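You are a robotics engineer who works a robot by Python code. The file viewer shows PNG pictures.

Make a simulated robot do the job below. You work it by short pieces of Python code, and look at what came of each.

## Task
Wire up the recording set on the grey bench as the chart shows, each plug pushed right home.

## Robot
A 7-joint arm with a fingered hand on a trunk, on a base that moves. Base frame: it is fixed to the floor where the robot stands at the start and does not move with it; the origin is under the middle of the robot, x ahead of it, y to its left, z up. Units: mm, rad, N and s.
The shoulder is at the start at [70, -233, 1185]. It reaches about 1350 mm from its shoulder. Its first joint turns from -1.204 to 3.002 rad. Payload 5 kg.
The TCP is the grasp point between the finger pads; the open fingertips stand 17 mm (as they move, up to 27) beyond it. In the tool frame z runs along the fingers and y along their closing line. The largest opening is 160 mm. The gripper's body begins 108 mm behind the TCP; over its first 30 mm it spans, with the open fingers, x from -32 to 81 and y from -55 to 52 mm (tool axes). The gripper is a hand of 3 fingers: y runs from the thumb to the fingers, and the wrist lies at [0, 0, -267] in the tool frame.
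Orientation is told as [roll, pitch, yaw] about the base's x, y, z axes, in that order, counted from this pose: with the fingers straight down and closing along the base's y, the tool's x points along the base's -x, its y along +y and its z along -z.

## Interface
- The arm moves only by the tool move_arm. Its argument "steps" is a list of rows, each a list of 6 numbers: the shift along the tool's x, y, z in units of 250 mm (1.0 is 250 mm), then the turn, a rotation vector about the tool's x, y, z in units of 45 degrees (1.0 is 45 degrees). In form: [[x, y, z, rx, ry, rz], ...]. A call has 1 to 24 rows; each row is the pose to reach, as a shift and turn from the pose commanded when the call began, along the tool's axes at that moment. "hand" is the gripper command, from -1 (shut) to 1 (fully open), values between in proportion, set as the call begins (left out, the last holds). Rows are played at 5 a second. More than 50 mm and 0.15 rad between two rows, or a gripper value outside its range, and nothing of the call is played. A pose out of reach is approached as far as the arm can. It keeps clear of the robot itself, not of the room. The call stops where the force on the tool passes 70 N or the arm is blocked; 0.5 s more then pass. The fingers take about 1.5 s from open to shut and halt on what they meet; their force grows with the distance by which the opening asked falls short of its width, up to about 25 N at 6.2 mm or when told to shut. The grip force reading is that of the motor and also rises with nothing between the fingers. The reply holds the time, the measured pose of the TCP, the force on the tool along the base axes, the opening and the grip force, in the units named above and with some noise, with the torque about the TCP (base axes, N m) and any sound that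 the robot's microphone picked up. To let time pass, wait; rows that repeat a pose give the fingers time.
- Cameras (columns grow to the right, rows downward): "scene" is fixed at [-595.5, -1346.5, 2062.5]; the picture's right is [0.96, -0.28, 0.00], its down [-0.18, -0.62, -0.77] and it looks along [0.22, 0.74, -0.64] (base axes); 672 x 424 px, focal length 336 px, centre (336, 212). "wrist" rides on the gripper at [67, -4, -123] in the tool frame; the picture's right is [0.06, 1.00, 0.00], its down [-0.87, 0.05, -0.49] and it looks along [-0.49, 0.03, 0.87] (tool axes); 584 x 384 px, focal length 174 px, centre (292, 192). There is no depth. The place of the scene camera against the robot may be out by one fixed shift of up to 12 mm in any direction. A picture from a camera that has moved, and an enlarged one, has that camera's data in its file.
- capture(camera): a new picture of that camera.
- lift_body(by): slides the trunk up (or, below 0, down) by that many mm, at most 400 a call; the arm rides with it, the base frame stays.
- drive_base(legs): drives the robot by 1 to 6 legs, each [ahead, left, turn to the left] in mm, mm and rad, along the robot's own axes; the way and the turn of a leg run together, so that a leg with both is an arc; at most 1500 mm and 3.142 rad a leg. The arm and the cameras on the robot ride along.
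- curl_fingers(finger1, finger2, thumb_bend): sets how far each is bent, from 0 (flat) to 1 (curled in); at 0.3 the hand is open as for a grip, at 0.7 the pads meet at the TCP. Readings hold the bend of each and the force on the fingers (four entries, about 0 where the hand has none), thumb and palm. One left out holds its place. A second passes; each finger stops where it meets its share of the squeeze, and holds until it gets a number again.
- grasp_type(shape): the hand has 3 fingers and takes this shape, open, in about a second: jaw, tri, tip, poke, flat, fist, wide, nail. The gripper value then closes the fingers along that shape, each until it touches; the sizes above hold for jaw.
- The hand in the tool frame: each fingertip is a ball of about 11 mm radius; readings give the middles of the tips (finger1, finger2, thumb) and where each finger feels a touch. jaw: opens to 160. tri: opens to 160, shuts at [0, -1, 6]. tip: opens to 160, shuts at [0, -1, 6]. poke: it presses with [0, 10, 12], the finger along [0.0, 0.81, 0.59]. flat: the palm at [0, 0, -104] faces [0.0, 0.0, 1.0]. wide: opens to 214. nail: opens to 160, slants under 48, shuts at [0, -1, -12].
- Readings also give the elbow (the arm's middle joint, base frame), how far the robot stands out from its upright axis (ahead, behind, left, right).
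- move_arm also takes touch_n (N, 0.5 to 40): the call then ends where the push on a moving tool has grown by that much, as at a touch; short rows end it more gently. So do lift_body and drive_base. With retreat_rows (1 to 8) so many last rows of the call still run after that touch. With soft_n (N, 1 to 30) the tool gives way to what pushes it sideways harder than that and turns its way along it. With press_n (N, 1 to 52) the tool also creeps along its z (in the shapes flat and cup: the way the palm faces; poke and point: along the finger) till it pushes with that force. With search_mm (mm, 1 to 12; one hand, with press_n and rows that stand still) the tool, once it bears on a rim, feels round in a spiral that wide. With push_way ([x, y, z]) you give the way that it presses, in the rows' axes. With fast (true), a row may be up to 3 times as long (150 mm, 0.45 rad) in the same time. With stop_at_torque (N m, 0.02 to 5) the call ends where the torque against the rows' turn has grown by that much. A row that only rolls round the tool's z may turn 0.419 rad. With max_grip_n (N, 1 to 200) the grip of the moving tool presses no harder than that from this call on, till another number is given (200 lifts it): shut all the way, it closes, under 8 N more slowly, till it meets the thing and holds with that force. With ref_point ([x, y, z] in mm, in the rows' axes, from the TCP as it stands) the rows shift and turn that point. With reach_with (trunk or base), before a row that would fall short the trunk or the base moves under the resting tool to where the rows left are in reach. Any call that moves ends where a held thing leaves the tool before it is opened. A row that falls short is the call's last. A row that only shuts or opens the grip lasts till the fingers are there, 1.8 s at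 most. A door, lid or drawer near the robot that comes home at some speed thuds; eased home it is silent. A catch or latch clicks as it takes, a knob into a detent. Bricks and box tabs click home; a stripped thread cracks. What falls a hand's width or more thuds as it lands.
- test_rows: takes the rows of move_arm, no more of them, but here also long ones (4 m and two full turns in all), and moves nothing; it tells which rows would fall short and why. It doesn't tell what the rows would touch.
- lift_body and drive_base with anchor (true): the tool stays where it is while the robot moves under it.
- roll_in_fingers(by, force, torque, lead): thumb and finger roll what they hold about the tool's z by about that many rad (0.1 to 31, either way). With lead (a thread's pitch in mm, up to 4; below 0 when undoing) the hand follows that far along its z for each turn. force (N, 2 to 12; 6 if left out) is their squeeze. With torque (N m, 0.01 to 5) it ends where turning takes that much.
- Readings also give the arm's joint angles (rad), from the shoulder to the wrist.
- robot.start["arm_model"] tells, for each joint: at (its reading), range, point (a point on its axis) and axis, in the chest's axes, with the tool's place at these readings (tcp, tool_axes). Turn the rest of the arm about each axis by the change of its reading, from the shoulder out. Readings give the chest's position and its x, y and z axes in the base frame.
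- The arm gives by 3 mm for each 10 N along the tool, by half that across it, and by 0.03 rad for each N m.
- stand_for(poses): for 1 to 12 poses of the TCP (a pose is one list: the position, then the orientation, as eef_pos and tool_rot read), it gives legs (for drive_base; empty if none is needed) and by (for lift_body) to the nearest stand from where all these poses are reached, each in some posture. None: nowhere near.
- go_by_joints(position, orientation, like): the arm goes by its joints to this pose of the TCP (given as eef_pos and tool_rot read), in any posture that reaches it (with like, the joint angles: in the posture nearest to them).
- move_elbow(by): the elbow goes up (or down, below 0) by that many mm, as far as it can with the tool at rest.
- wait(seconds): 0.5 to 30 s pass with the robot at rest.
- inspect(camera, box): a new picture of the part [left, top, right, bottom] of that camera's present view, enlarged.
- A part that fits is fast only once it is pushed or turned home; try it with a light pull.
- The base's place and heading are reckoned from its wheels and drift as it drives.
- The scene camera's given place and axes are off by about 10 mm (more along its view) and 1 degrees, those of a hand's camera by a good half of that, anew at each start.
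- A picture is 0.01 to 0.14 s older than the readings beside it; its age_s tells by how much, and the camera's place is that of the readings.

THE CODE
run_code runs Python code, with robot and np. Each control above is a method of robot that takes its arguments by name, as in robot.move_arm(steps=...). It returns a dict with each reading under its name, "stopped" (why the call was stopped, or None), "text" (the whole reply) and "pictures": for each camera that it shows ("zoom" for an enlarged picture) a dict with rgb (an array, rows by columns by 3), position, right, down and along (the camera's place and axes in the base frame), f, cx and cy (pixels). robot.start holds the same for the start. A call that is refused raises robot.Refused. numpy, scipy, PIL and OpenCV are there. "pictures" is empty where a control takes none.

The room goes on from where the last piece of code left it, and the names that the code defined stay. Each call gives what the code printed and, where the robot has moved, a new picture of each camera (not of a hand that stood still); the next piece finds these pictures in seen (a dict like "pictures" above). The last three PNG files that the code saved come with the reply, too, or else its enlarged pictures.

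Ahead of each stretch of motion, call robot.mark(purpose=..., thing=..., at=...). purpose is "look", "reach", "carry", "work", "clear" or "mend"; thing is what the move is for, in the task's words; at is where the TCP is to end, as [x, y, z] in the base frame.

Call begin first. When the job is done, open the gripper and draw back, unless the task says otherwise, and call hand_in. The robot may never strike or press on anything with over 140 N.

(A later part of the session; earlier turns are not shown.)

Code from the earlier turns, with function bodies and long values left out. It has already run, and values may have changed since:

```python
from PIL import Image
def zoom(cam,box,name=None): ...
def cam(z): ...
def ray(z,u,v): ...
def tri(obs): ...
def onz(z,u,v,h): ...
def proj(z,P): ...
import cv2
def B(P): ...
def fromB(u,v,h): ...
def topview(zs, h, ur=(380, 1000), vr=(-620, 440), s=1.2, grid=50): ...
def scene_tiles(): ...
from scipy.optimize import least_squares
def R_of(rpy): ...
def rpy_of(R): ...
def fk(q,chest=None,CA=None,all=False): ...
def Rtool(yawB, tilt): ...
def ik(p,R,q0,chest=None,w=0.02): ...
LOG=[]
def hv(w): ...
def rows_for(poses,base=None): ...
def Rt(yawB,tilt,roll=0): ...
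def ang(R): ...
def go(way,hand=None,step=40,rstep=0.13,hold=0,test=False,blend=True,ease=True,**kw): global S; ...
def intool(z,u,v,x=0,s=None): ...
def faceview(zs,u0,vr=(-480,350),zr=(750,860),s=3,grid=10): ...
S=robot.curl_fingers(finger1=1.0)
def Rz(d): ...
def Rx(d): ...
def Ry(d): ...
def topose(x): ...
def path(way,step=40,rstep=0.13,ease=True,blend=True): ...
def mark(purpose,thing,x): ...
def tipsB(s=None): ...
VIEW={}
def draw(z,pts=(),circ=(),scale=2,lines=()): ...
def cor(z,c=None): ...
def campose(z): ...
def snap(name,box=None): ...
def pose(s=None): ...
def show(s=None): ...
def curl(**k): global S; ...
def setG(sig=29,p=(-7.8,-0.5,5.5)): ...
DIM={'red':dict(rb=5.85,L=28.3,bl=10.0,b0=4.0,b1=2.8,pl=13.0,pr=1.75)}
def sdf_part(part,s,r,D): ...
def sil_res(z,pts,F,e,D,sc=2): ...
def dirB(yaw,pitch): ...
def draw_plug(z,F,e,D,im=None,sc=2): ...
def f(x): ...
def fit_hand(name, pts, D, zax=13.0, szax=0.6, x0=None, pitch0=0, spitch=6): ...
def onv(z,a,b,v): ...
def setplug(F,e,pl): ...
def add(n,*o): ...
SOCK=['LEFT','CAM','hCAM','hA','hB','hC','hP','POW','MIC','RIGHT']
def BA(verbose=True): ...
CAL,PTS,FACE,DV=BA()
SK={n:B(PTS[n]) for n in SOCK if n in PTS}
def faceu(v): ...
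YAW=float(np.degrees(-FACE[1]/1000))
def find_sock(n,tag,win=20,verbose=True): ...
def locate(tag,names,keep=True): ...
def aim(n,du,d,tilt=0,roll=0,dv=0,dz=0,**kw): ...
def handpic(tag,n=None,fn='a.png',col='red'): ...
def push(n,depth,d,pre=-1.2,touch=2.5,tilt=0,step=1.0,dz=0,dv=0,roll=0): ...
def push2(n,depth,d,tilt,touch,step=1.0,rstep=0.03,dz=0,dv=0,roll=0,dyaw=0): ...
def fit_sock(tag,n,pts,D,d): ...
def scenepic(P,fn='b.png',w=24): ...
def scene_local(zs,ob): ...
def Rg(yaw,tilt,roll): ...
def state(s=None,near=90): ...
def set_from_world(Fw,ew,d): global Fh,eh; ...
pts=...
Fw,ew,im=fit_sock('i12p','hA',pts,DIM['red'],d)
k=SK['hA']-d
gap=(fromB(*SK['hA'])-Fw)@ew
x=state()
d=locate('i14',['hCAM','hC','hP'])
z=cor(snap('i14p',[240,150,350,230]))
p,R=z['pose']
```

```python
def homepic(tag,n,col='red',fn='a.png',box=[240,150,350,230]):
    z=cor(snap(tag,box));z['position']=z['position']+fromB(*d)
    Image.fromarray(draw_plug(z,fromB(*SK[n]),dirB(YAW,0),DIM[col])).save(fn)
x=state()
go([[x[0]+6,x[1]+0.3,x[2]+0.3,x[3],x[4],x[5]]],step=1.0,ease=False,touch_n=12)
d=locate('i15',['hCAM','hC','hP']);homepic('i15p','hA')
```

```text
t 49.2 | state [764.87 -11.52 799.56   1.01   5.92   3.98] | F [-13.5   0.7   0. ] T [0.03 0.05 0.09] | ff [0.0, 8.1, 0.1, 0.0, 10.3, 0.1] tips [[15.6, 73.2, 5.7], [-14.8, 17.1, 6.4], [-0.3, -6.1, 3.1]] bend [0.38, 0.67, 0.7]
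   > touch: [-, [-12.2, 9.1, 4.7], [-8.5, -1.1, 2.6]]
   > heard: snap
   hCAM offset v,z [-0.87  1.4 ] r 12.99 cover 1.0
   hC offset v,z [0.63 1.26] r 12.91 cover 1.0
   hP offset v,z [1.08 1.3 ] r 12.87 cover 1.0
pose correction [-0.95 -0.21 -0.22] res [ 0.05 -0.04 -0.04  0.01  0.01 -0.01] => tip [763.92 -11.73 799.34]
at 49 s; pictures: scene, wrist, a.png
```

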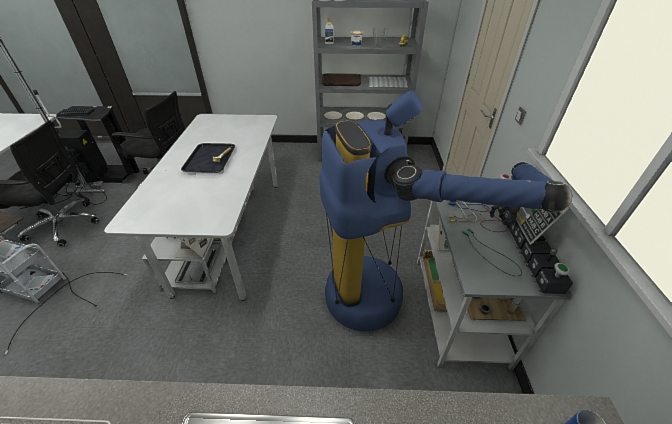

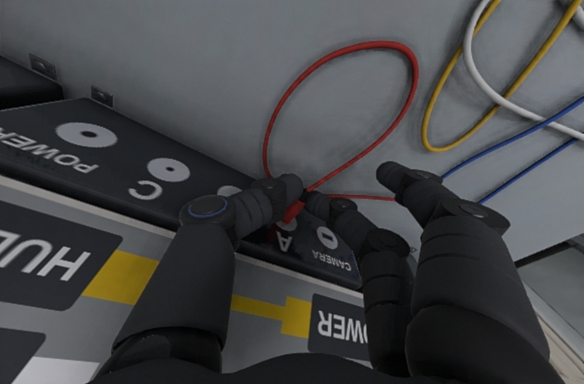

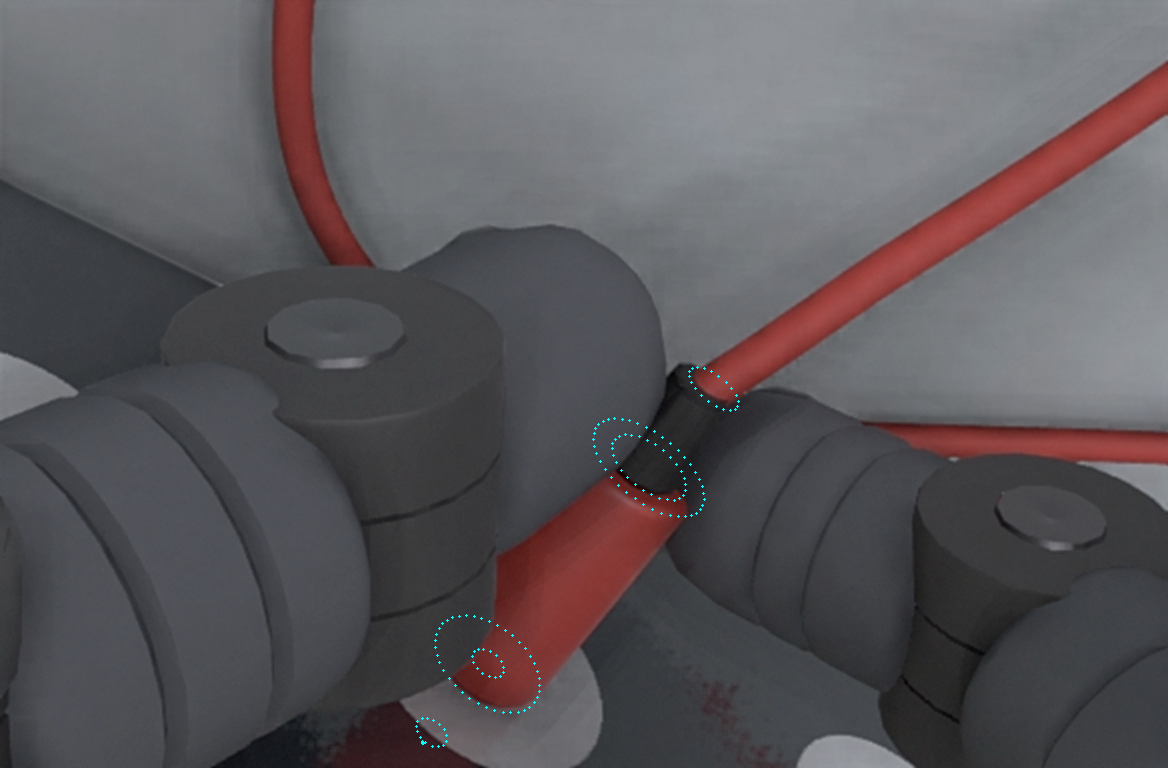

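```python
CAL_old=CAL.copy()
CAL,PTS,FACE,DV=BA()
z0=dict(robot.start['pictures']['wrist']);z0['pose']=campose(z0);z0=cor(z0)
def intool(z,u,v,x=0):
    p,R=z['pose'];o,dd=ray(z,u,v);o=R.T@(o-p);dd=R.T@dd
    return o+dd*(x-o[0])/dd[0]
print('open thumb dip,pip',intool(z0,171,179,14),intool(z0,152,216,17))
z1=cor(VIEW['i7']);print('y=-24 thumb dip,pip',intool(z1,243.5,183.5,14),intool(z1,181,209,17))
ts=[zoom('scene',b) for b in ([425,175,537,246],[440,230,552,301])]
Image.fromarray(topview(ts,765,ur=(420,820),vr=(-400,380),s=1.6)).save('top.png')
Image.fromarray(draw(z0)).save('a.png')
```

```text
cal [-2.51  0.61  0.55  3.61 -6.1   4.03] sd [0.37 0.47 0.6  1.55 1.53 1.19] rms 0.8115049727480278 max 4.187315625295177
u0,k,zs,du,zb [795.38  -8.06 800.96  -6.05 760.44] [0.37 1.47 0.6  0.24 0.7 ]
dv [[-0.1, -0.2, 0.0], [-0.1, -0.1, 0.0], [-0.1, -0.2, 0.1], [-0.1, 0.6, -0.2], [-0.1, -0.0, -0.4], [-0.3, 0.6, -0.3], [0.0, 0.3, 0.2], [0.1, -0.7, 0.6], [-0.2, -0.3, -0.3], [-0.4, -0.1, -0.2], [-0.4, 0.5, -0.2], [0.2, -0.1, 0.8], [0.0, -0.2, 0.4], [0.1, 0.2, 0.2], [0.2, 0.2, -1.0], [0.4, -1.3, -0.1], [0.4, 0.3, 0.6], [0.8, 0.5, 0.2], [0.2, 0.5, -0.5], [-0.5, -0.6, -0.0], [0.0, 0.0, -0.0]]
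br1 [786.91 336.86 760.55]; br2 [787.34 260.63 760.39]; br3 [787.21 201.86 760.33]; LEFT [792.89 299.11 800.94]; r1t [701.63 323.74 767.24]; Ttop [792.41 274.69 820.62]; hP [ 796.56 -161.14  800.93]; hC [ 796.19 -111.12  800.92]; br6 [ 791.   -184.06  760.31]; hA [795.55 -11.   801.04]; hCAM [795.14  39.17 800.83]; CAM [794.08 163.55 801.02]; br5 [788.76  62.07 760.51]; br4 [788.28 126.59 760.52]; hB [796.04 -61.09 801.07]; POW [ 797.38 -250.47  800.96]; 
open thumb dip,pip [ 14.   -83.1  -19.75] [ 17.   -65.09 -61.86]
y=-24 thumb dip,pip [ 14.   -35.89 -20.92] [ 17.   -56.02 -55.83]
at 49 s; pictures: top.png, a.png
```

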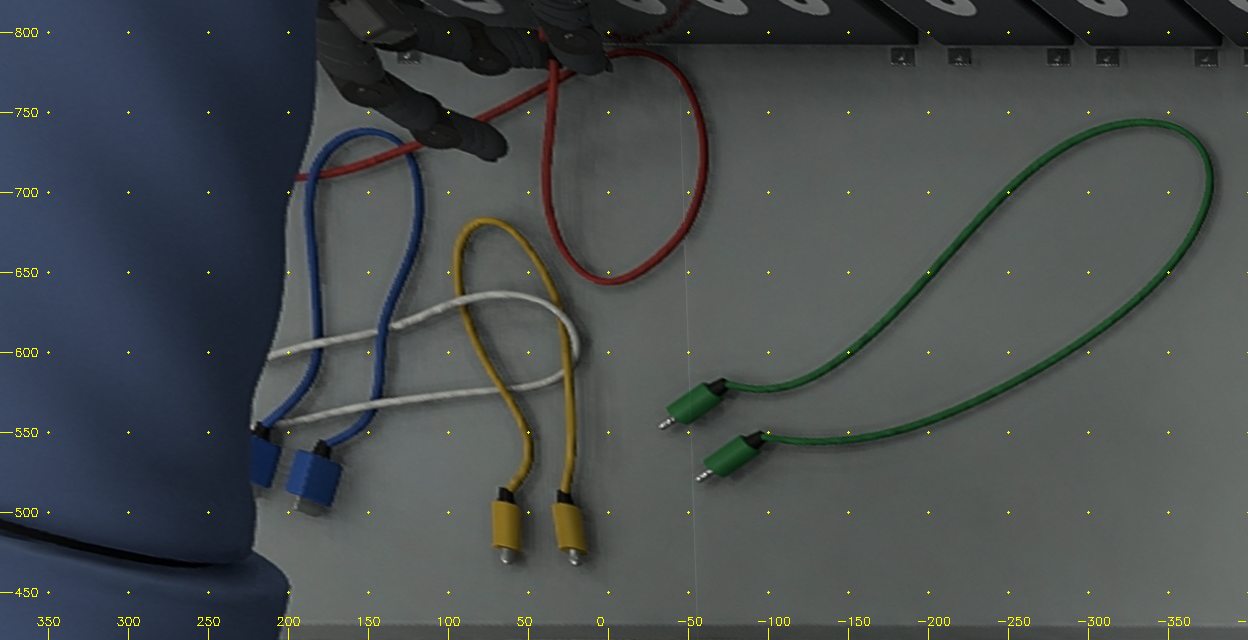

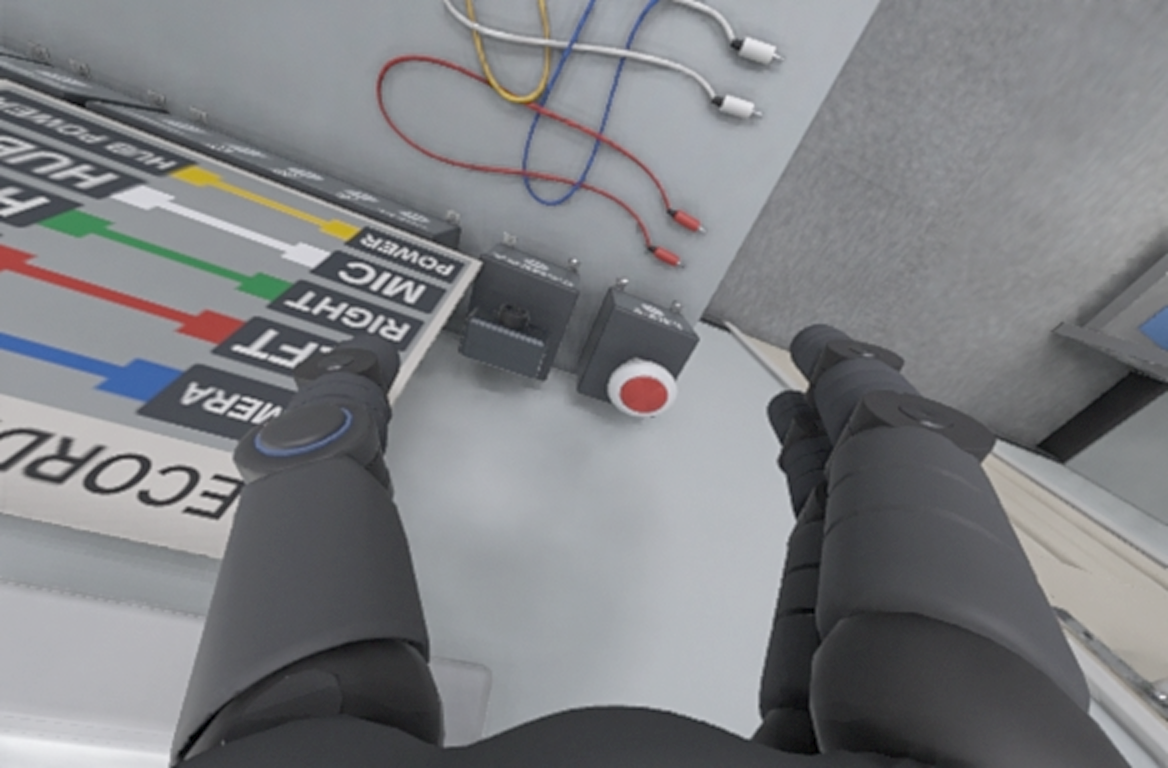

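```python
def upd():
    global YAW
    for n in SOCK:
        if n in PTS: SK[n]=B(PTS[n])
    for n in SOCK:
        if n not in PTS: SK[n]=np.array([faceu(SK[n][1]),SK[n][1],FACE[2]])
    YAW=float(np.degrees(-FACE[1]/1000))
upd();TAB=759.0
setG(0,(0,0,0));x=state();print(x)
mark('clear','red lead plug in HUB A',[x[0]-40,x[1],x[2]+30,x[3],x[4],x[5]])
go([[x[0]-22,x[1],x[2]+2,x[3],x[4],x[5]]],hand=hv(26),step=12,ease=False)
mark('reach','second red lead plug',[703,263,779,119,0,4])
go([[700,10,855,35,3,0],[695,200,860,95,0,2],[700,262,812,119,0,4]],hand=hv(110),step=40,hold=1)
print(tipsB())
z=snap('r1',[110,90,290,230])
```

```text
[760.72 -20.95 803.7   28.85   7.09   0.75]
t 50.0 | state [742.6  -19.43 806.05  28.57   7.48   0.69] | F [ 0.86  1.23 -0.1 ] T [ 0.01  0.01 -0.01] | ff [0.0, 0.1, 0.0, 0.0, 0.0, 0.0] tips [[15.5, 52.8, 6.3], [-14.4, 15.8, 7.0], [0.0, -10.0, 5.6]] bend [0.49, 0.67, 0.7]
t 53.3 | state [699.56 260.93 813.47 118.69  -0.15   4.18] | F [ 0.32 -0.32 -0.7 ] T [ 0.   -0.01 -0.02] | ff [0.0, 0.0, 0.0, 0.0, 0.0, 0.0] tips [[14.3, 65.1, 7.1], [-14.5, 64.5, 5.9], [-0.2, -67.4, 4.5]] bend [0.43, 0.43, 0.43]
[[649.03 216.95 811.18]
 [635.8  242.55 812.26]
 [758.15 293.21 804.07]]
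at 53 s; pictures: scene, wrist, 202_zoom.png
```

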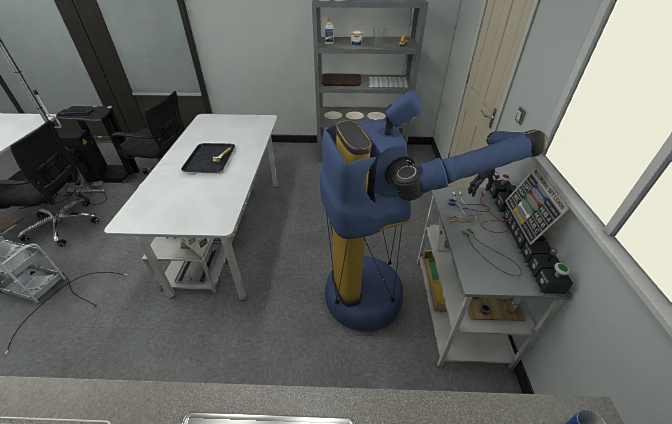

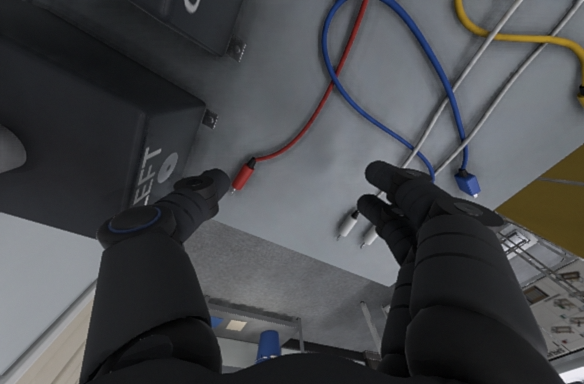

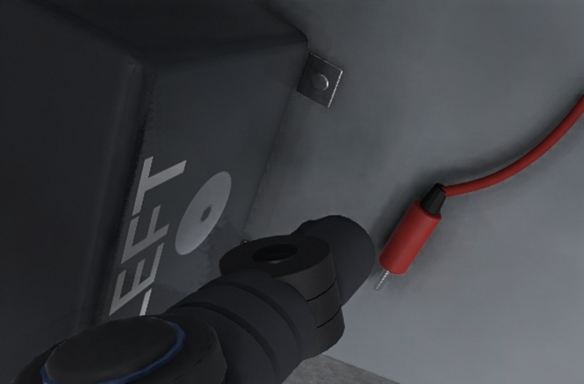

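```python
def plug2(tag,boot,tip,col='red'):
    z=cor(VIEW[tag]);D=DIM[col];h=TAB+D['rb']
    a=B(onz(z,*boot,h));b=B(onz(z,*tip,h));e=(b-a)/np.linalg.norm(b-a)
    F=a+e*(D['L']+D['bl']);yaw=np.degrees(np.arctan2(e[1],e[0]))
    print('boot',a,'tip',b,'len',np.linalg.norm(b-a),'front',F,'yaw',yaw);return F,e,yaw
F,e,yw=plug2('r1',(440,188),(377.5,288.5))
add('LEFT',('r1',205.5,213.5));add('br2',('r1',320,81))
setG(0,(0,-67.4,4.5));c=F-e*15
mark('work','second red lead plug',[c[0]-12,c[1],773.5,119,0,4])
go([[c[0]+21,c[1],778,119,0,4]],step=15)
go([[c[0]+20,c[1],773.3,119,0,4],[c[0]-12,c[1]-1,773.3,119,0,4]],step=4,ease=False,blend=False,touch_n=5)
z=snap('r2',[130,110,290,230])
```

```text
boot [737.64 272.13 764.85] tip [740.74 322.65 764.85] len 50.6168435665074 front [739.99 310.46 764.85] yaw 86.49536476521722
t 54.2 | state [760.94 294.8  776.44 119.23   0.05   4.14] | F [-0.13 -0.57  0.5 ] T [-0.01 -0.   -0.04] | ff [0.1, 0.1, 0.0, 0.1, 0.0, 0.0] tips [[14.3, 65.1, 7.1], [-14.5, 64.5, 5.9], [-0.2, -67.4, 4.5]] bend [0.43, 0.43, 0.43]
t 56.3 | state [726.2  297.06 772.29 118.7   -0.12   3.67] | F [ 0.47  0.16 -0.4 ] T [ 0.02 -0.02  0.01] | ff [0.1, 0.1, 0.0, 0.0, 0.1, 0.0] tips [[14.3, 65.1, 7.1], [-14.5, 64.5, 5.9], [-0.2, -67.4, 4.5]] bend [0.43, 0.43, 0.43]
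at 56 s; pictures: scene, wrist, 208_zoom.png
```

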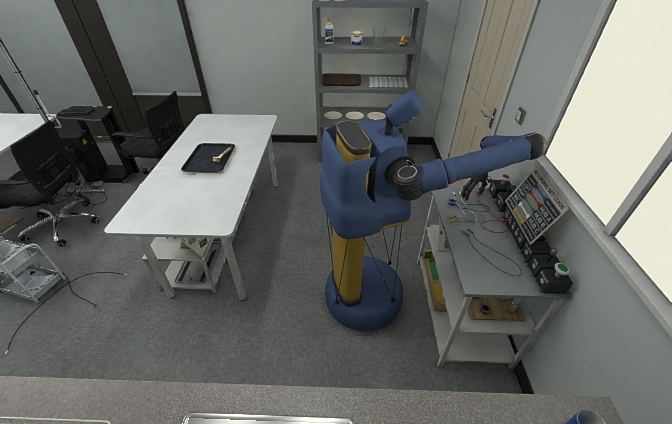

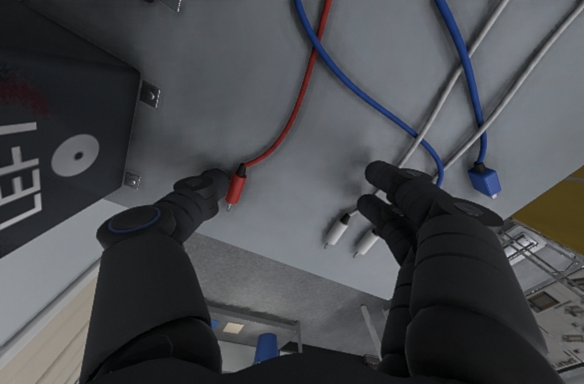

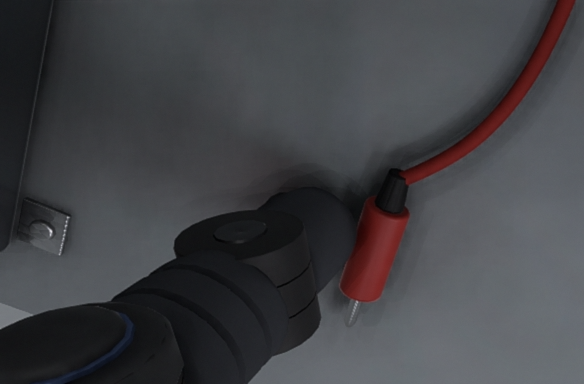

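```python
F,e,yw=plug2('r2',(396,176),(351.5,325))
def pregrasp(F,e,yw,back=21,z=790): 
    c=F-e*back;return [c[0],c[1],z,yw,0,0]
setG(33,(-7.7,-0.3,5.4));x=pregrasp(F,e,yw);print(x,state())
mark('reach','second red lead plug',[x[0],x[1],774,yw,0,0])
s0=state()
go([[s0[0]+6,s0[1]+3,796,s0[3]+3,0,2],[x[0],x[1],792,yw,0,0]],step=20,hand=hv(88))
curl(finger1=0.45,finger2=0.65,thumb_bend=0.65)
z=snap('r3',[240,140,350,220]);Image.fromarray(draw_plug(cor(z),fromB(*F),fromB(*e),DIM['red'])).save('a.png')
```

```text
boot [712.67 274.37 764.85] tip [704.74 323.75 764.85] len 50.01166005215465 front [706.58 312.29 764.85] yaw 99.11884692811722
[np.float64(709.9079515611849), np.float64(291.5542061401408), 790, np.float64(99.11884692811722), 0, 0] [663.71 271.63 775.67  85.65  -2.1    3.01]
t 57.6 | state [711.55 289.56 793.27  99.16   0.05   0.4 ] | F [-0.31  0.63 -0.3 ] T [0.02 0.02 0.03] | ff [0.0, 0.0, 0.0, 0.0, 0.0, 0.0] tips [[15.1, 51.9, 6.2], [-14.8, 52.3, 7.2], [0.2, -52.9, 5.1]] bend [0.49, 0.49, 0.49]
t 58.7 | state [711.34 290.27 792.05  99.09   0.05   0.38] | F [-0.06 -0.44 -0.7 ] T [-0.02 -0.02 -0.03] | ff [0.0, 0.1, 0.1, 0.0, 0.0, 0.1] tips [[14.8, 59.1, 6.4], [-14.9, 22.4, 6.9], [-0.2, -21.8, 5.2]] bend [0.45, 0.64, 0.65]
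   > mean force: [-0.13, 0.18, 0.29]
at 59 s; pictures: scene, wrist, a.png
```

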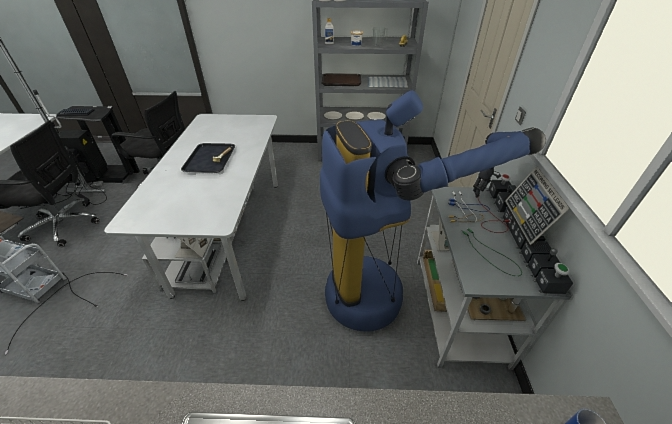

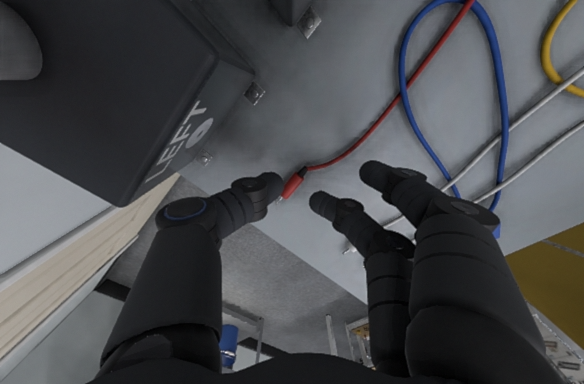

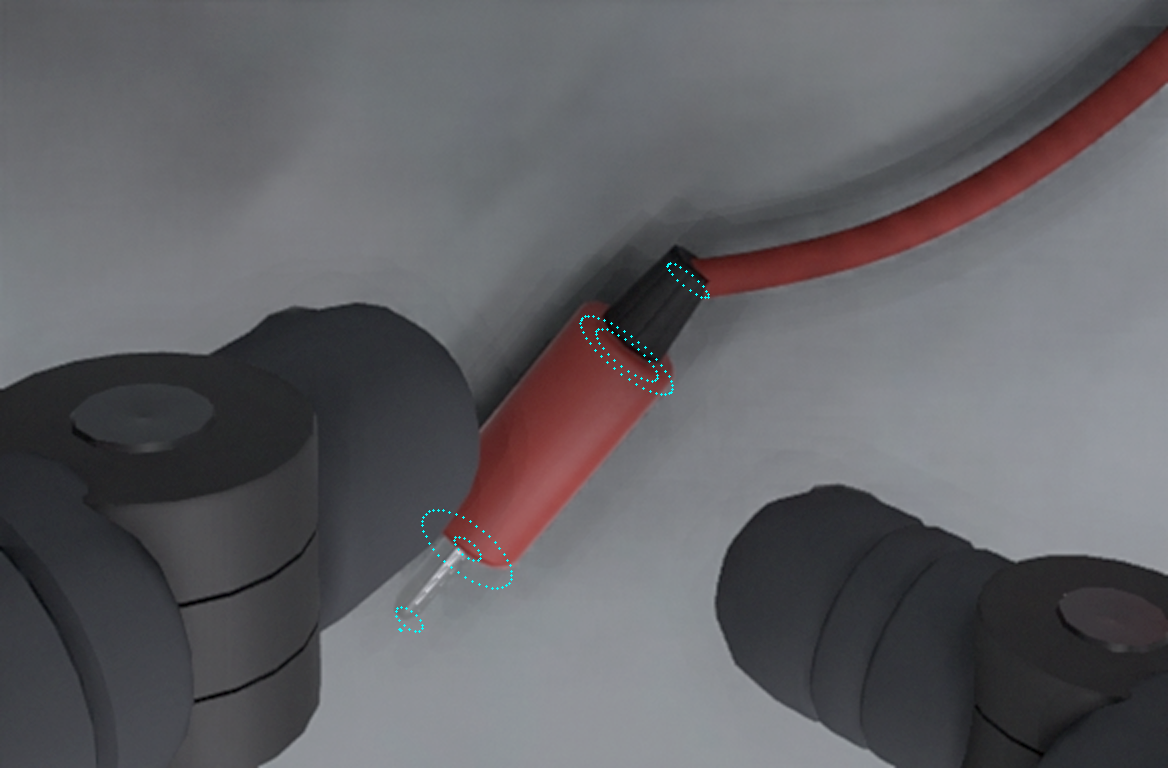

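```python
def touchdown(x,z1=777.5,z2=771.5):
    s0=state();n=max(1,int(np.ceil((s0[2]-z1)/12)))
    a=np.array(list(x[:2])+[z1]+list(x[3:]),float)
    P=[topose(s0+(a-s0)*t) for t in np.linspace(0,1,n+1)[1:]]
    global S
    S=robot.move_arm(steps=rows_for(P));LOG.append(S)
    b=a.copy();b[2]=z2
    return go([b],step=0.9,ease=False,touch_n=1.5)
F,e,yw=plug2('r3',(345,133),(202,308.5))
x=pregrasp(F,e,yw)
touchdown(x)
z=snap('r4',[240,150,350,230]);Image.fromarray(draw(z)).save('b.png')
curl(finger2=0.73,thumb_bend=0.73)
mark('carry','second red lead plug',[755,299,812,0,0,0])
x=state();x[2]+=24
go([x],step=8)
z=snap('r5',[240,150,350,230]);Image.fromarray(draw(z)).save('a.png')
```

```text
boot [713.62 273.21 764.85] tip [705.36 323.68 764.85] len 51.14696991548808 front [707.41 311.1  764.85] yaw 99.29251279438576
t 61.8 | state [709.05 289.02 773.4   99.22   0.19  -0.13] | F [0.16 0.16 0.9 ] T [ 0.03 -0.03  0.03] | ff [0.2, 0.0, 0.0, 0.0, 0.8, 0.0] tips [[14.8, 59.1, 6.4], [-15.0, 21.8, 5.5], [-0.2, -21.8, 5.2]] bend [0.45, 0.65, 0.65]
   > touch: [-, -, [1.9, -25.0, 19.0]]
   > stopped in row 8: the force on the tool changed by as much as was asked; the commanded pose now lies on the row's line, as far along as the tool got
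t 63.0 | state [708.9  288.82 773.4   99.23   0.16  -0.09] | F [-1.01 -0.44  0.7 ] T [ 0.    0.   -0.02] | ff [0.1, 8.5, 0.0, 0.0, 8.3, 0.0] tips [[14.8, 59.1, 6.4], [-14.9, 7.3, 4.1], [0.5, -8.8, 3.0]] bend [0.45, 0.72, 0.71]
   > mean force: [0.01, -0.08, 0.96]
   > touch: [-, [-9.6, 3.1, 14.9], [-3.8, -5.4, 9.6]]
t 64.3 | state [710.9  291.37 796.7   99.16   0.17   0.03] | F [-0.25  0.13  0.1 ] T [ 0.01  0.01 -0.01] | ff [0.0, 8.9, 0.0, 0.1, 8.7, 0.1] tips [[14.8, 59.1, 6.4], [-14.9, 7.3, 4.1], [-0.1, -9.7, 2.7]] bend [0.45, 0.72, 0.7]
   > touch: [-, [-9.3, 2.5, 14.9], [-3.8, -5.5, 9.0]]
at 64 s; pictures: scene, wrist, b.png, a.png
```

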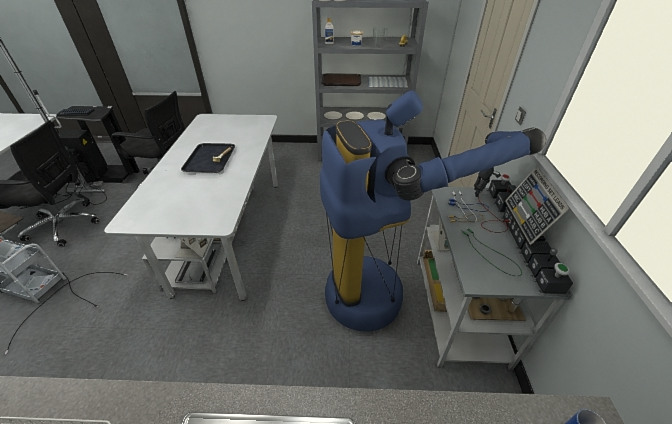

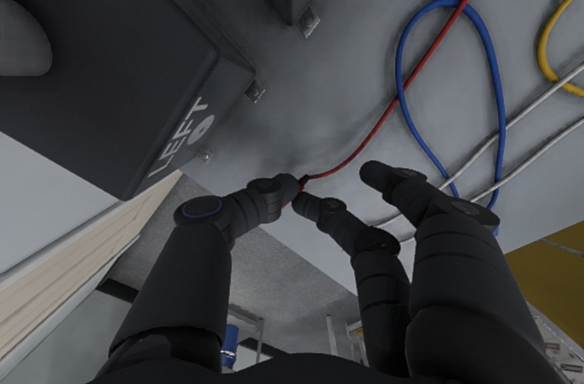

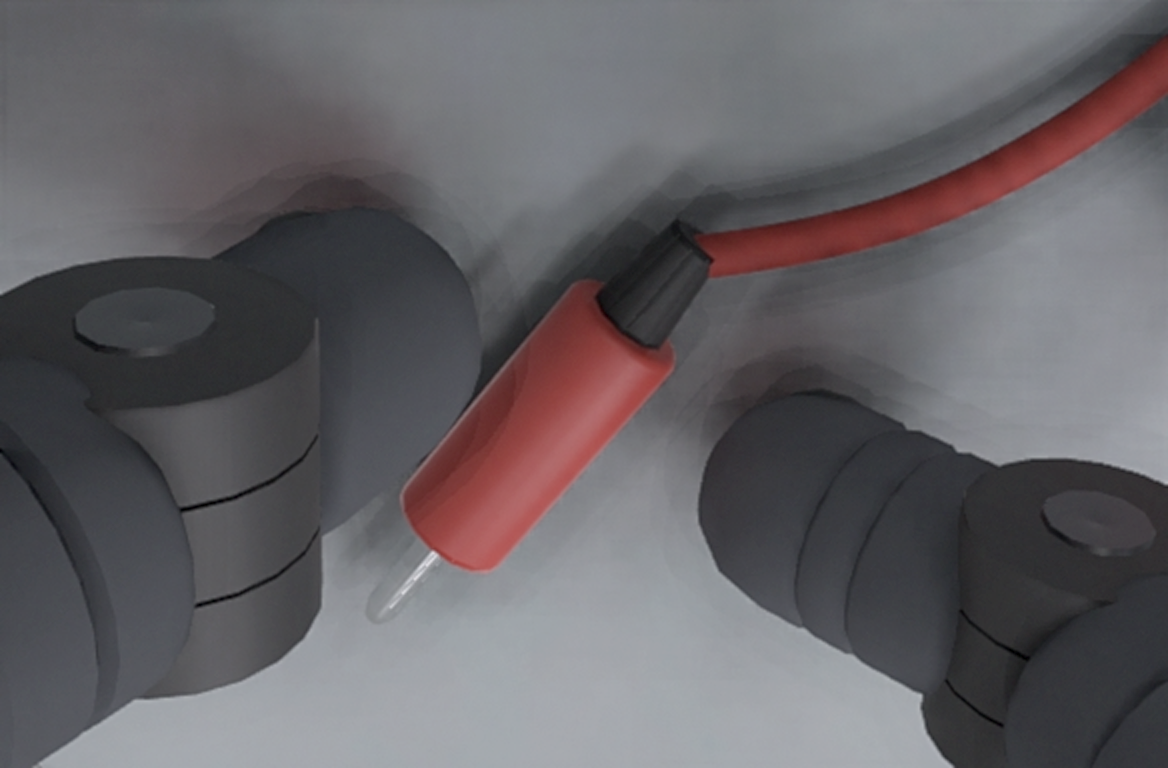

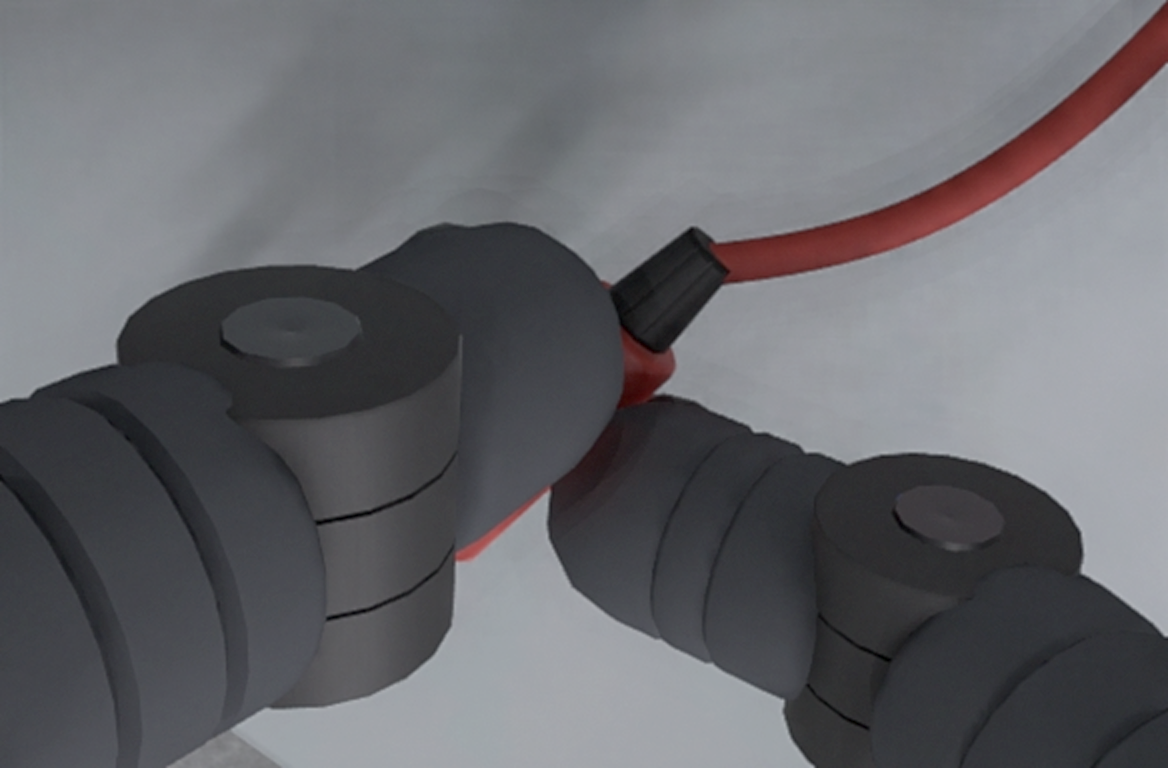

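```python
p4={'body':[(572,287),(490,385),(406,486),(671,370),(585,467),(497,566),(408,521),(440,556),(475,571),(588,280),(675,355)],'boot':[(601,290),(675,224),(662,343),(712,264),(694,227)],'pin':[(375,621),(385,580),(415,585)]}
F4,e4,im=fit_hand('r4',p4,DIM['red'],zax=15,szax=3,spitch=0.2);Image.fromarray(im).save('b.png')
p5={'body':[(520,517),(480,554),(461,561),(604,283),(675,360),(660,389)],'boot':[(614,288),(690,229),(668,347),(729,272),(708,233)]}
Fh,eh,im=fit_hand('r5',p5,DIM['red'],zax=15.2,szax=0.4,pitch0=-0.5,spitch=1.5);Image.fromarray(im).save('a.png')
```

```text
front [-24.62 -12.7   13.82] skew,pitch [33.79  0.02] sd [0.26 0.07 0.41 0.18 0.19] tip [-35.51 -19.99  13.82] res [ 0.01  0.01 -0.02  0.06  0.1   0.15 -0.02 -0.02  0.04  0.03  0.12 -0.16
 -0.14 -0.16 -0.3   0.04  0.05 -0.33 -0.58]
finger2 behind front 27.184579768532316 thumb 15.232987030245052 axis dist [np.float64(24.76592986439978), np.float64(22.83317119424018)]
front [-23.81 -14.18  14.68] skew,pitch [39.38  0.86] sd [0.23 0.17 0.47 0.55 1.16] tip [-33.93 -22.49  14.48] res [-0.04 -0.07  0.1  -0.1  -0.08  0.16 -0.14  0.08 -0.11 -0.03  0.26]
finger2 behind front 20.356121450340673 thumb 20.988847481729692 axis dist [np.float64(15.443997853440122), np.float64(16.889669977630454)]
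at 64 s; pictures: b.png, a.png
```

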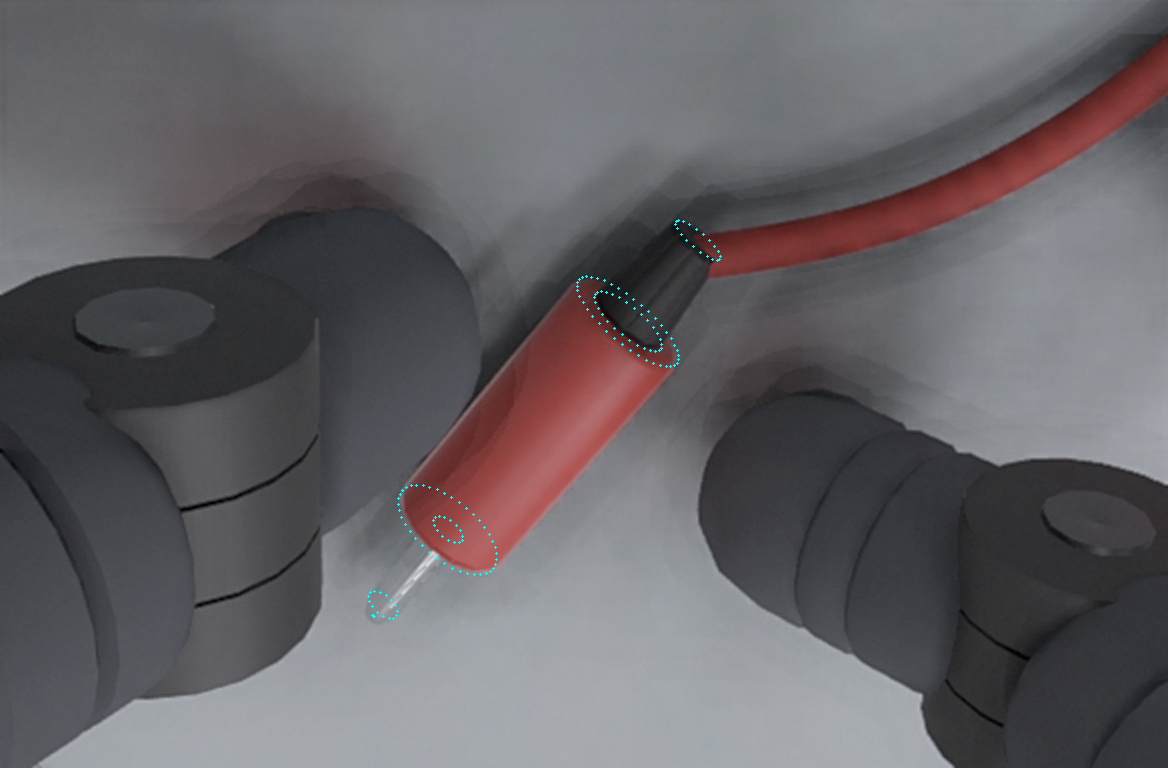

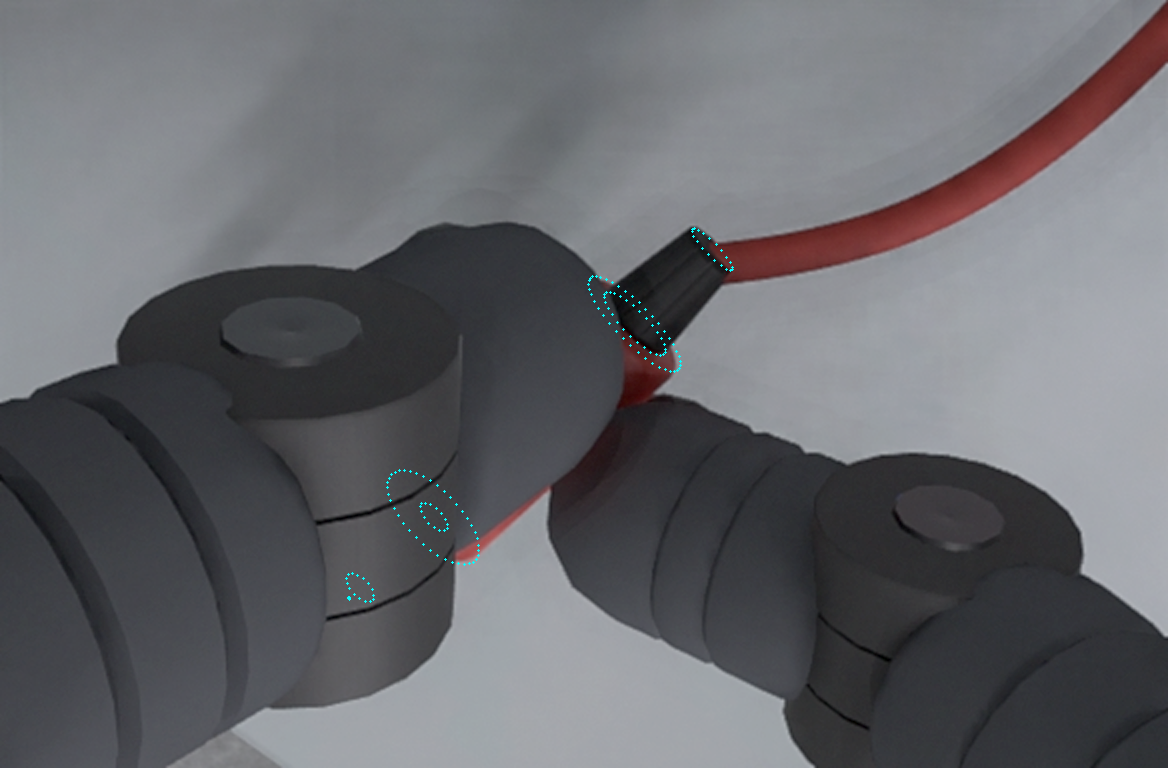

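```python
def find_sock(n,tag,win=20,verbose=True):
    z0=cor(VIEW[tag]);P=fromB(*SK[n]);c=proj(z0,P)
    if (P-z0['position'])@z0['along']<20 or not(20<c[0]<564 and 15<c[1]<369): return None
    w=max(48,int(174*26/((P-z0['position'])@z0['along'])*1.6));h_=int(w*2/3)
    z=snap(tag+n,[int(max(0,c[0]-w)),int(max(0,c[1]-h_)),int(min(584,c[0]+w)),int(min(384,c[1]+h_))]);zc=cor(z)
    u,v,h=SK[n];s=8
    im=faceview([zc],u,vr=(v-win,v+win),zr=(h-win,h+win),s=s,grid=0).astype(float)
    g=cv2.GaussianBlur(im.min(2),(0,0),1.2);hi=np.percentile(g,96);lo=np.percentile(g,30)
    if hi-lo<25: return None
    m=(g>(hi+lo)/2).astype(np.uint8)
    cs,_=cv2.findContours(m,cv2.RETR_LIST,cv2.CHAIN_APPROX_NONE)
    if not cs:return None
    c=np.vstack([q[:,0,:] for q in cs]).astype(float)
    if len(c)<100:return None
    r0=13.0*s-0.5;gx=np.arange(-5*s,5*s+1,2.)+win*s
    sc=[(np.sum(np.abs(np.hypot(c[:,0]-a,c[:,1]-b)-r0)<2.2),a,b) for a in gx for b in gx]
    t=np.array(max(sc)[1:])
    for _ in range(3):
        q=c[np.abs(np.linalg.norm(c-t,axis=1)-r0)<2.6]
        if len(q)<30:return None
        t=least_squares(lambda t:np.linalg.norm(q-t,axis=1)-r0,t).x
    cover=len(set((np.degrees(np.arctan2(*(q-t).T))//10).astype(int)))/36
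    Q=np.array([u,v+win-t[0]/s,h+win-t[1]/s])
    if verbose:print('  ',n,'offset v,z',Q[1:]-SK[n][1:],'cover',round(cover,2))
    if cover<0.38:return None
    px=proj(zc,fromB(*Q));return (tag+n,float(px[0]),float(px[1]),cover)
def locate(tag,names,keep=True):
    snap(tag);ob={}
    for n in names:
        o=find_sock(n,tag)
        if o:ob[n]=o
    def f(d):
        r=[]
        for n,(v,a,b,cv) in ob.items():
            z=cor(VIEW[v]);z['position']=z['position']+fromB(*d);P=fromB(*SK[n]);L=np.linalg.norm(P-z['position'])
            r+=list((proj(z,P)-[a,b])/z['f']*((P-z['position'])@z['along'])/(L/600*(1 if cv>0.7 else 1.5)))
        return np.r_[r,d/0.8]
    s=least_squares(f,np.zeros(3))
    print('pose correction',s.x,'res(sig)',s.fun[:-3],'=> ref',state()[:3]+s.x)
    if keep:
        for n,o in ob.items():
            if o[3]>0.7:add(n,o[:3])
    return s.x
Fh=Fh+[-0.2,0,0.35];eh=np.array([eh[0],eh[1],0]);eh/=np.linalg.norm(eh);setplug(Fh,eh,13.1);x=state();print(x)
k=SK['LEFT']
go([[x[0]+8,x[1]-3,812,x[3]-15,0,0],[755,k[1],806,8,0,0],[k[0]-7,k[1],k[2],YAW,0,0]],step=25,hold=1)
d=locate('L1',['LEFT','CAM','hCAM']);handpic('L1p','LEFT')
```

```text
G tip [-34.14 -22.5   15.03] skew 39.3799375184196 pitch -0.0
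[709.6  325.9  787.17  92.78   0.16   0.05]
t 67.8 | state [784.93 298.86 802.8    0.66   0.27  -0.11] | F [ 0.63 -0.    0.  ] T [-0.01  0.02  0.  ] | ff [0.0, 8.9, 0.0, 0.0, 8.7, 0.0] tips [[14.8, 59.1, 6.4], [-14.9, 7.3, 4.1], [-0.1, -9.7, 2.7]] bend [0.45, 0.72, 0.7]
   > touch: [-, [-8.3, 3.1, 15.0], [-3.4, -5.1, 9.0]]
   LEFT offset v,z [-0.13  1.39] cover 0.36
   CAM offset v,z [0.68 0.98] cover 1.0
pose correction [-0.45 -0.2  -0.2 ] res(sig) [ 0.08 -0.25] => ref [784.48 298.66 802.61]
at 68 s; pictures: scene, wrist, a.png
```

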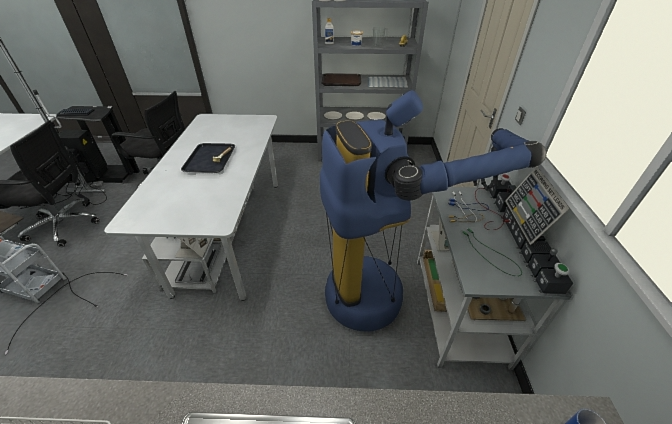

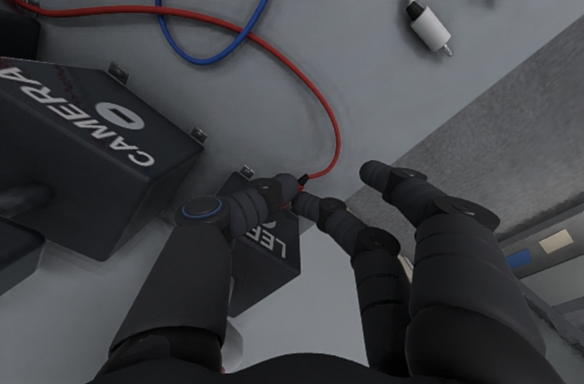

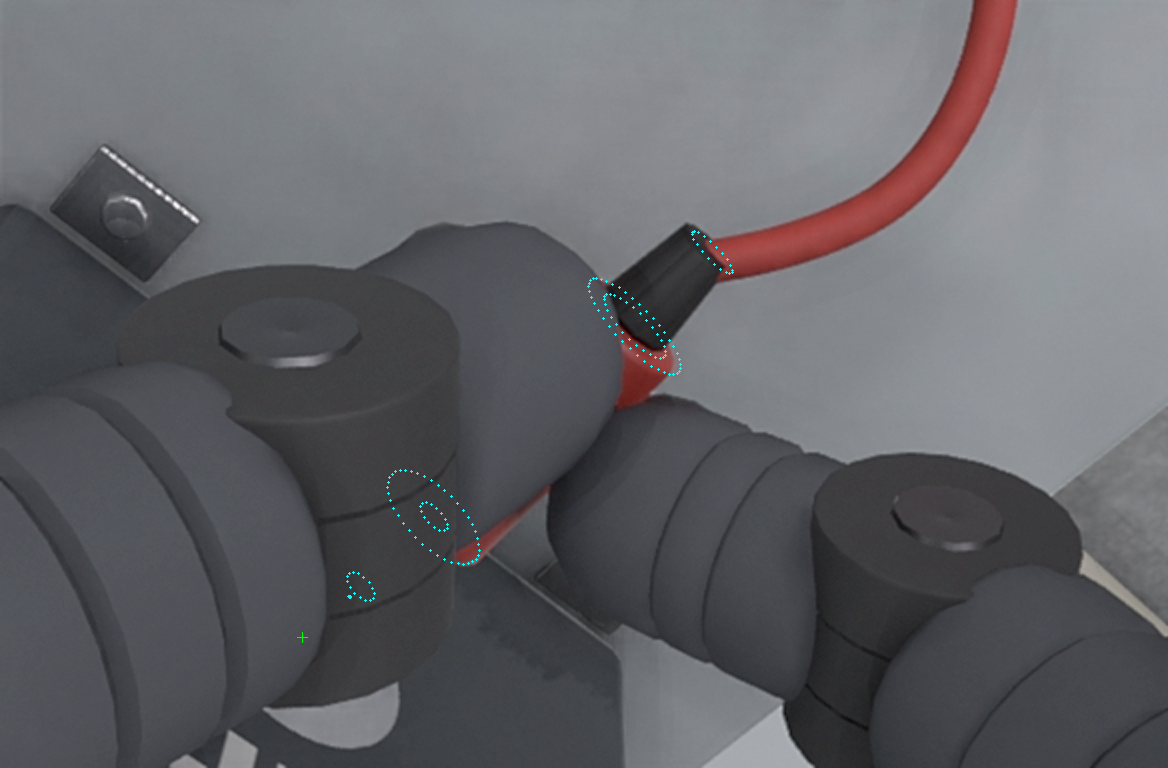

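```python
import inspect as _i
_fs=find_sock
def find_sock(n,tag,win=20,verbose=True,mincover=0.28):
    z0=cor(VIEW[tag]);P=fromB(*SK[n]);c=proj(z0,P)
    if (P-z0['position'])@z0['along']<20 or not(20<c[0]<564 and 15<c[1]<369): return None
    w=max(48,int(174*26/((P-z0['position'])@z0['along'])*1.6));h_=int(w*2/3)
    z=snap(tag+n,[int(max(0,c[0]-w)),int(max(0,c[1]-h_)),int(min(584,c[0]+w)),int(min(384,c[1]+h_))]);zc=cor(z)
    u,v,h=SK[n];s=8
    im=faceview([zc],u,vr=(v-win,v+win),zr=(h-win,h+win),s=s,grid=0).astype(float)
    g=cv2.GaussianBlur(im.min(2),(0,0),1.2);hi=np.percentile(g,96);lo=np.percentile(g,30)
    if hi-lo<25: return None
    m=(g>(hi+lo)/2).astype(np.uint8)
    cs,_=cv2.findContours(m,cv2.RETR_LIST,cv2.CHAIN_APPROX_NONE)
    if not cs:return None
    c=np.vstack([q[:,0,:] for q in cs]).astype(float)
    if len(c)<100:return None
    r0=13.0*s-0.5;gx=np.arange(-5*s,5*s+1,2.)+win*s
    sc=[(np.sum(np.abs(np.hypot(c[:,0]-a,c[:,1]-b)-r0)<2.2),a,b) for a in gx for b in gx]
    t=np.array(max(sc)[1:])
    for _ in range(3):
        q=c[np.abs(np.linalg.norm(c-t,axis=1)-r0)<2.6]
        if len(q)<30:return None
        t=least_squares(lambda t:np.linalg.norm(q-t,axis=1)-r0,t).x
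    cover=len(set((np.degrees(np.arctan2(*(q-t).T))//10).astype(int)))/36
    Q=np.array([u,v+win-t[0]/s,h+win-t[1]/s])
    if verbose:print('  ',n,'offset v,z',Q[1:]-SK[n][1:],'cover',round(cover,2))
    if cover<mincover:return None
    px=proj(zc,fromB(*Q));return (tag+n,float(px[0]),float(px[1]),cover)
p5={'body':[(520,519),(483,554),(463,563),(671,357),(657,387)],'boot':[(610,286),(686,226),(665,345),(726,268),(704,230)]}
Fh,eh,im=fit_hand('L1p',p5,DIM['red'],zax=15.2,szax=0.3,pitch0=0,spitch=1.0);setplug(Fh,eh,13.1)
d=locate('L1b',['LEFT','CAM'],keep=False)
mark('work','second red lead plug into LEFT',[k[0]+4,k[1],k[2],YAW,0,0])
aim('LEFT',-2.5,d,step=3,hold=1)
d=locate('L2',['LEFT','CAM']);handpic('L2p','LEFT')
```

```text
front [-24.   -14.09  14.62] skew,pitch [38.35  1.14] sd [0.2  0.15 0.38 0.44 0.85] tip [-34.28 -22.21  14.36] res [ 0.02 -0.05  0.15 -0.21  0.1  -0.09  0.03 -0.1   0.04  0.3 ]
finger2 behind front 20.195850049739704 thumb 21.22793843705116 axis dist [np.float64(15.592412052611934), np.float64(16.79937001343978)]
G tip [-34.28 -22.21  14.36] skew 38.34681311205626 pitch 1.135955805829148
   LEFT offset v,z [-0.14  1.39] cover 0.36
   CAM offset v,z [0.67 0.98] cover 1.0
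pose correction [-0.52 -0.23 -0.26] res(sig) [ 0.26 -0.42 -0.09  0.01] => ref [784.33 298.94 803.2 ]
t 68.7 | state [790.77 299.05 800.08   0.25   0.01  -0.  ] | F [-0.22 -0.6  -0.4 ] T [0.03 0.02 0.  ] | ff [0.0, 8.9, 0.0, 0.0, 8.6, 0.0] tips [[14.8, 59.1, 6.4], [-14.9, 7.3, 4.1], [-0.1, -9.7, 2.7]] bend [0.45, 0.72, 0.7]
   > touch: [-, [-8.9, 2.4, 15.2], [-3.4, -5.0, 8.1]]
   LEFT offset v,z [-1.13  2.35] cover 0.36
   CAM offset v,z [0.84 1.8 ] cover 1.0
pose correction [-1.06  0.2  -0.18] res(sig) [ 0.76 -0.32 -0.14 -0.09] => ref [789.71 299.24 799.9 ]
at 69 s; pictures: scene, wrist, a.png
```

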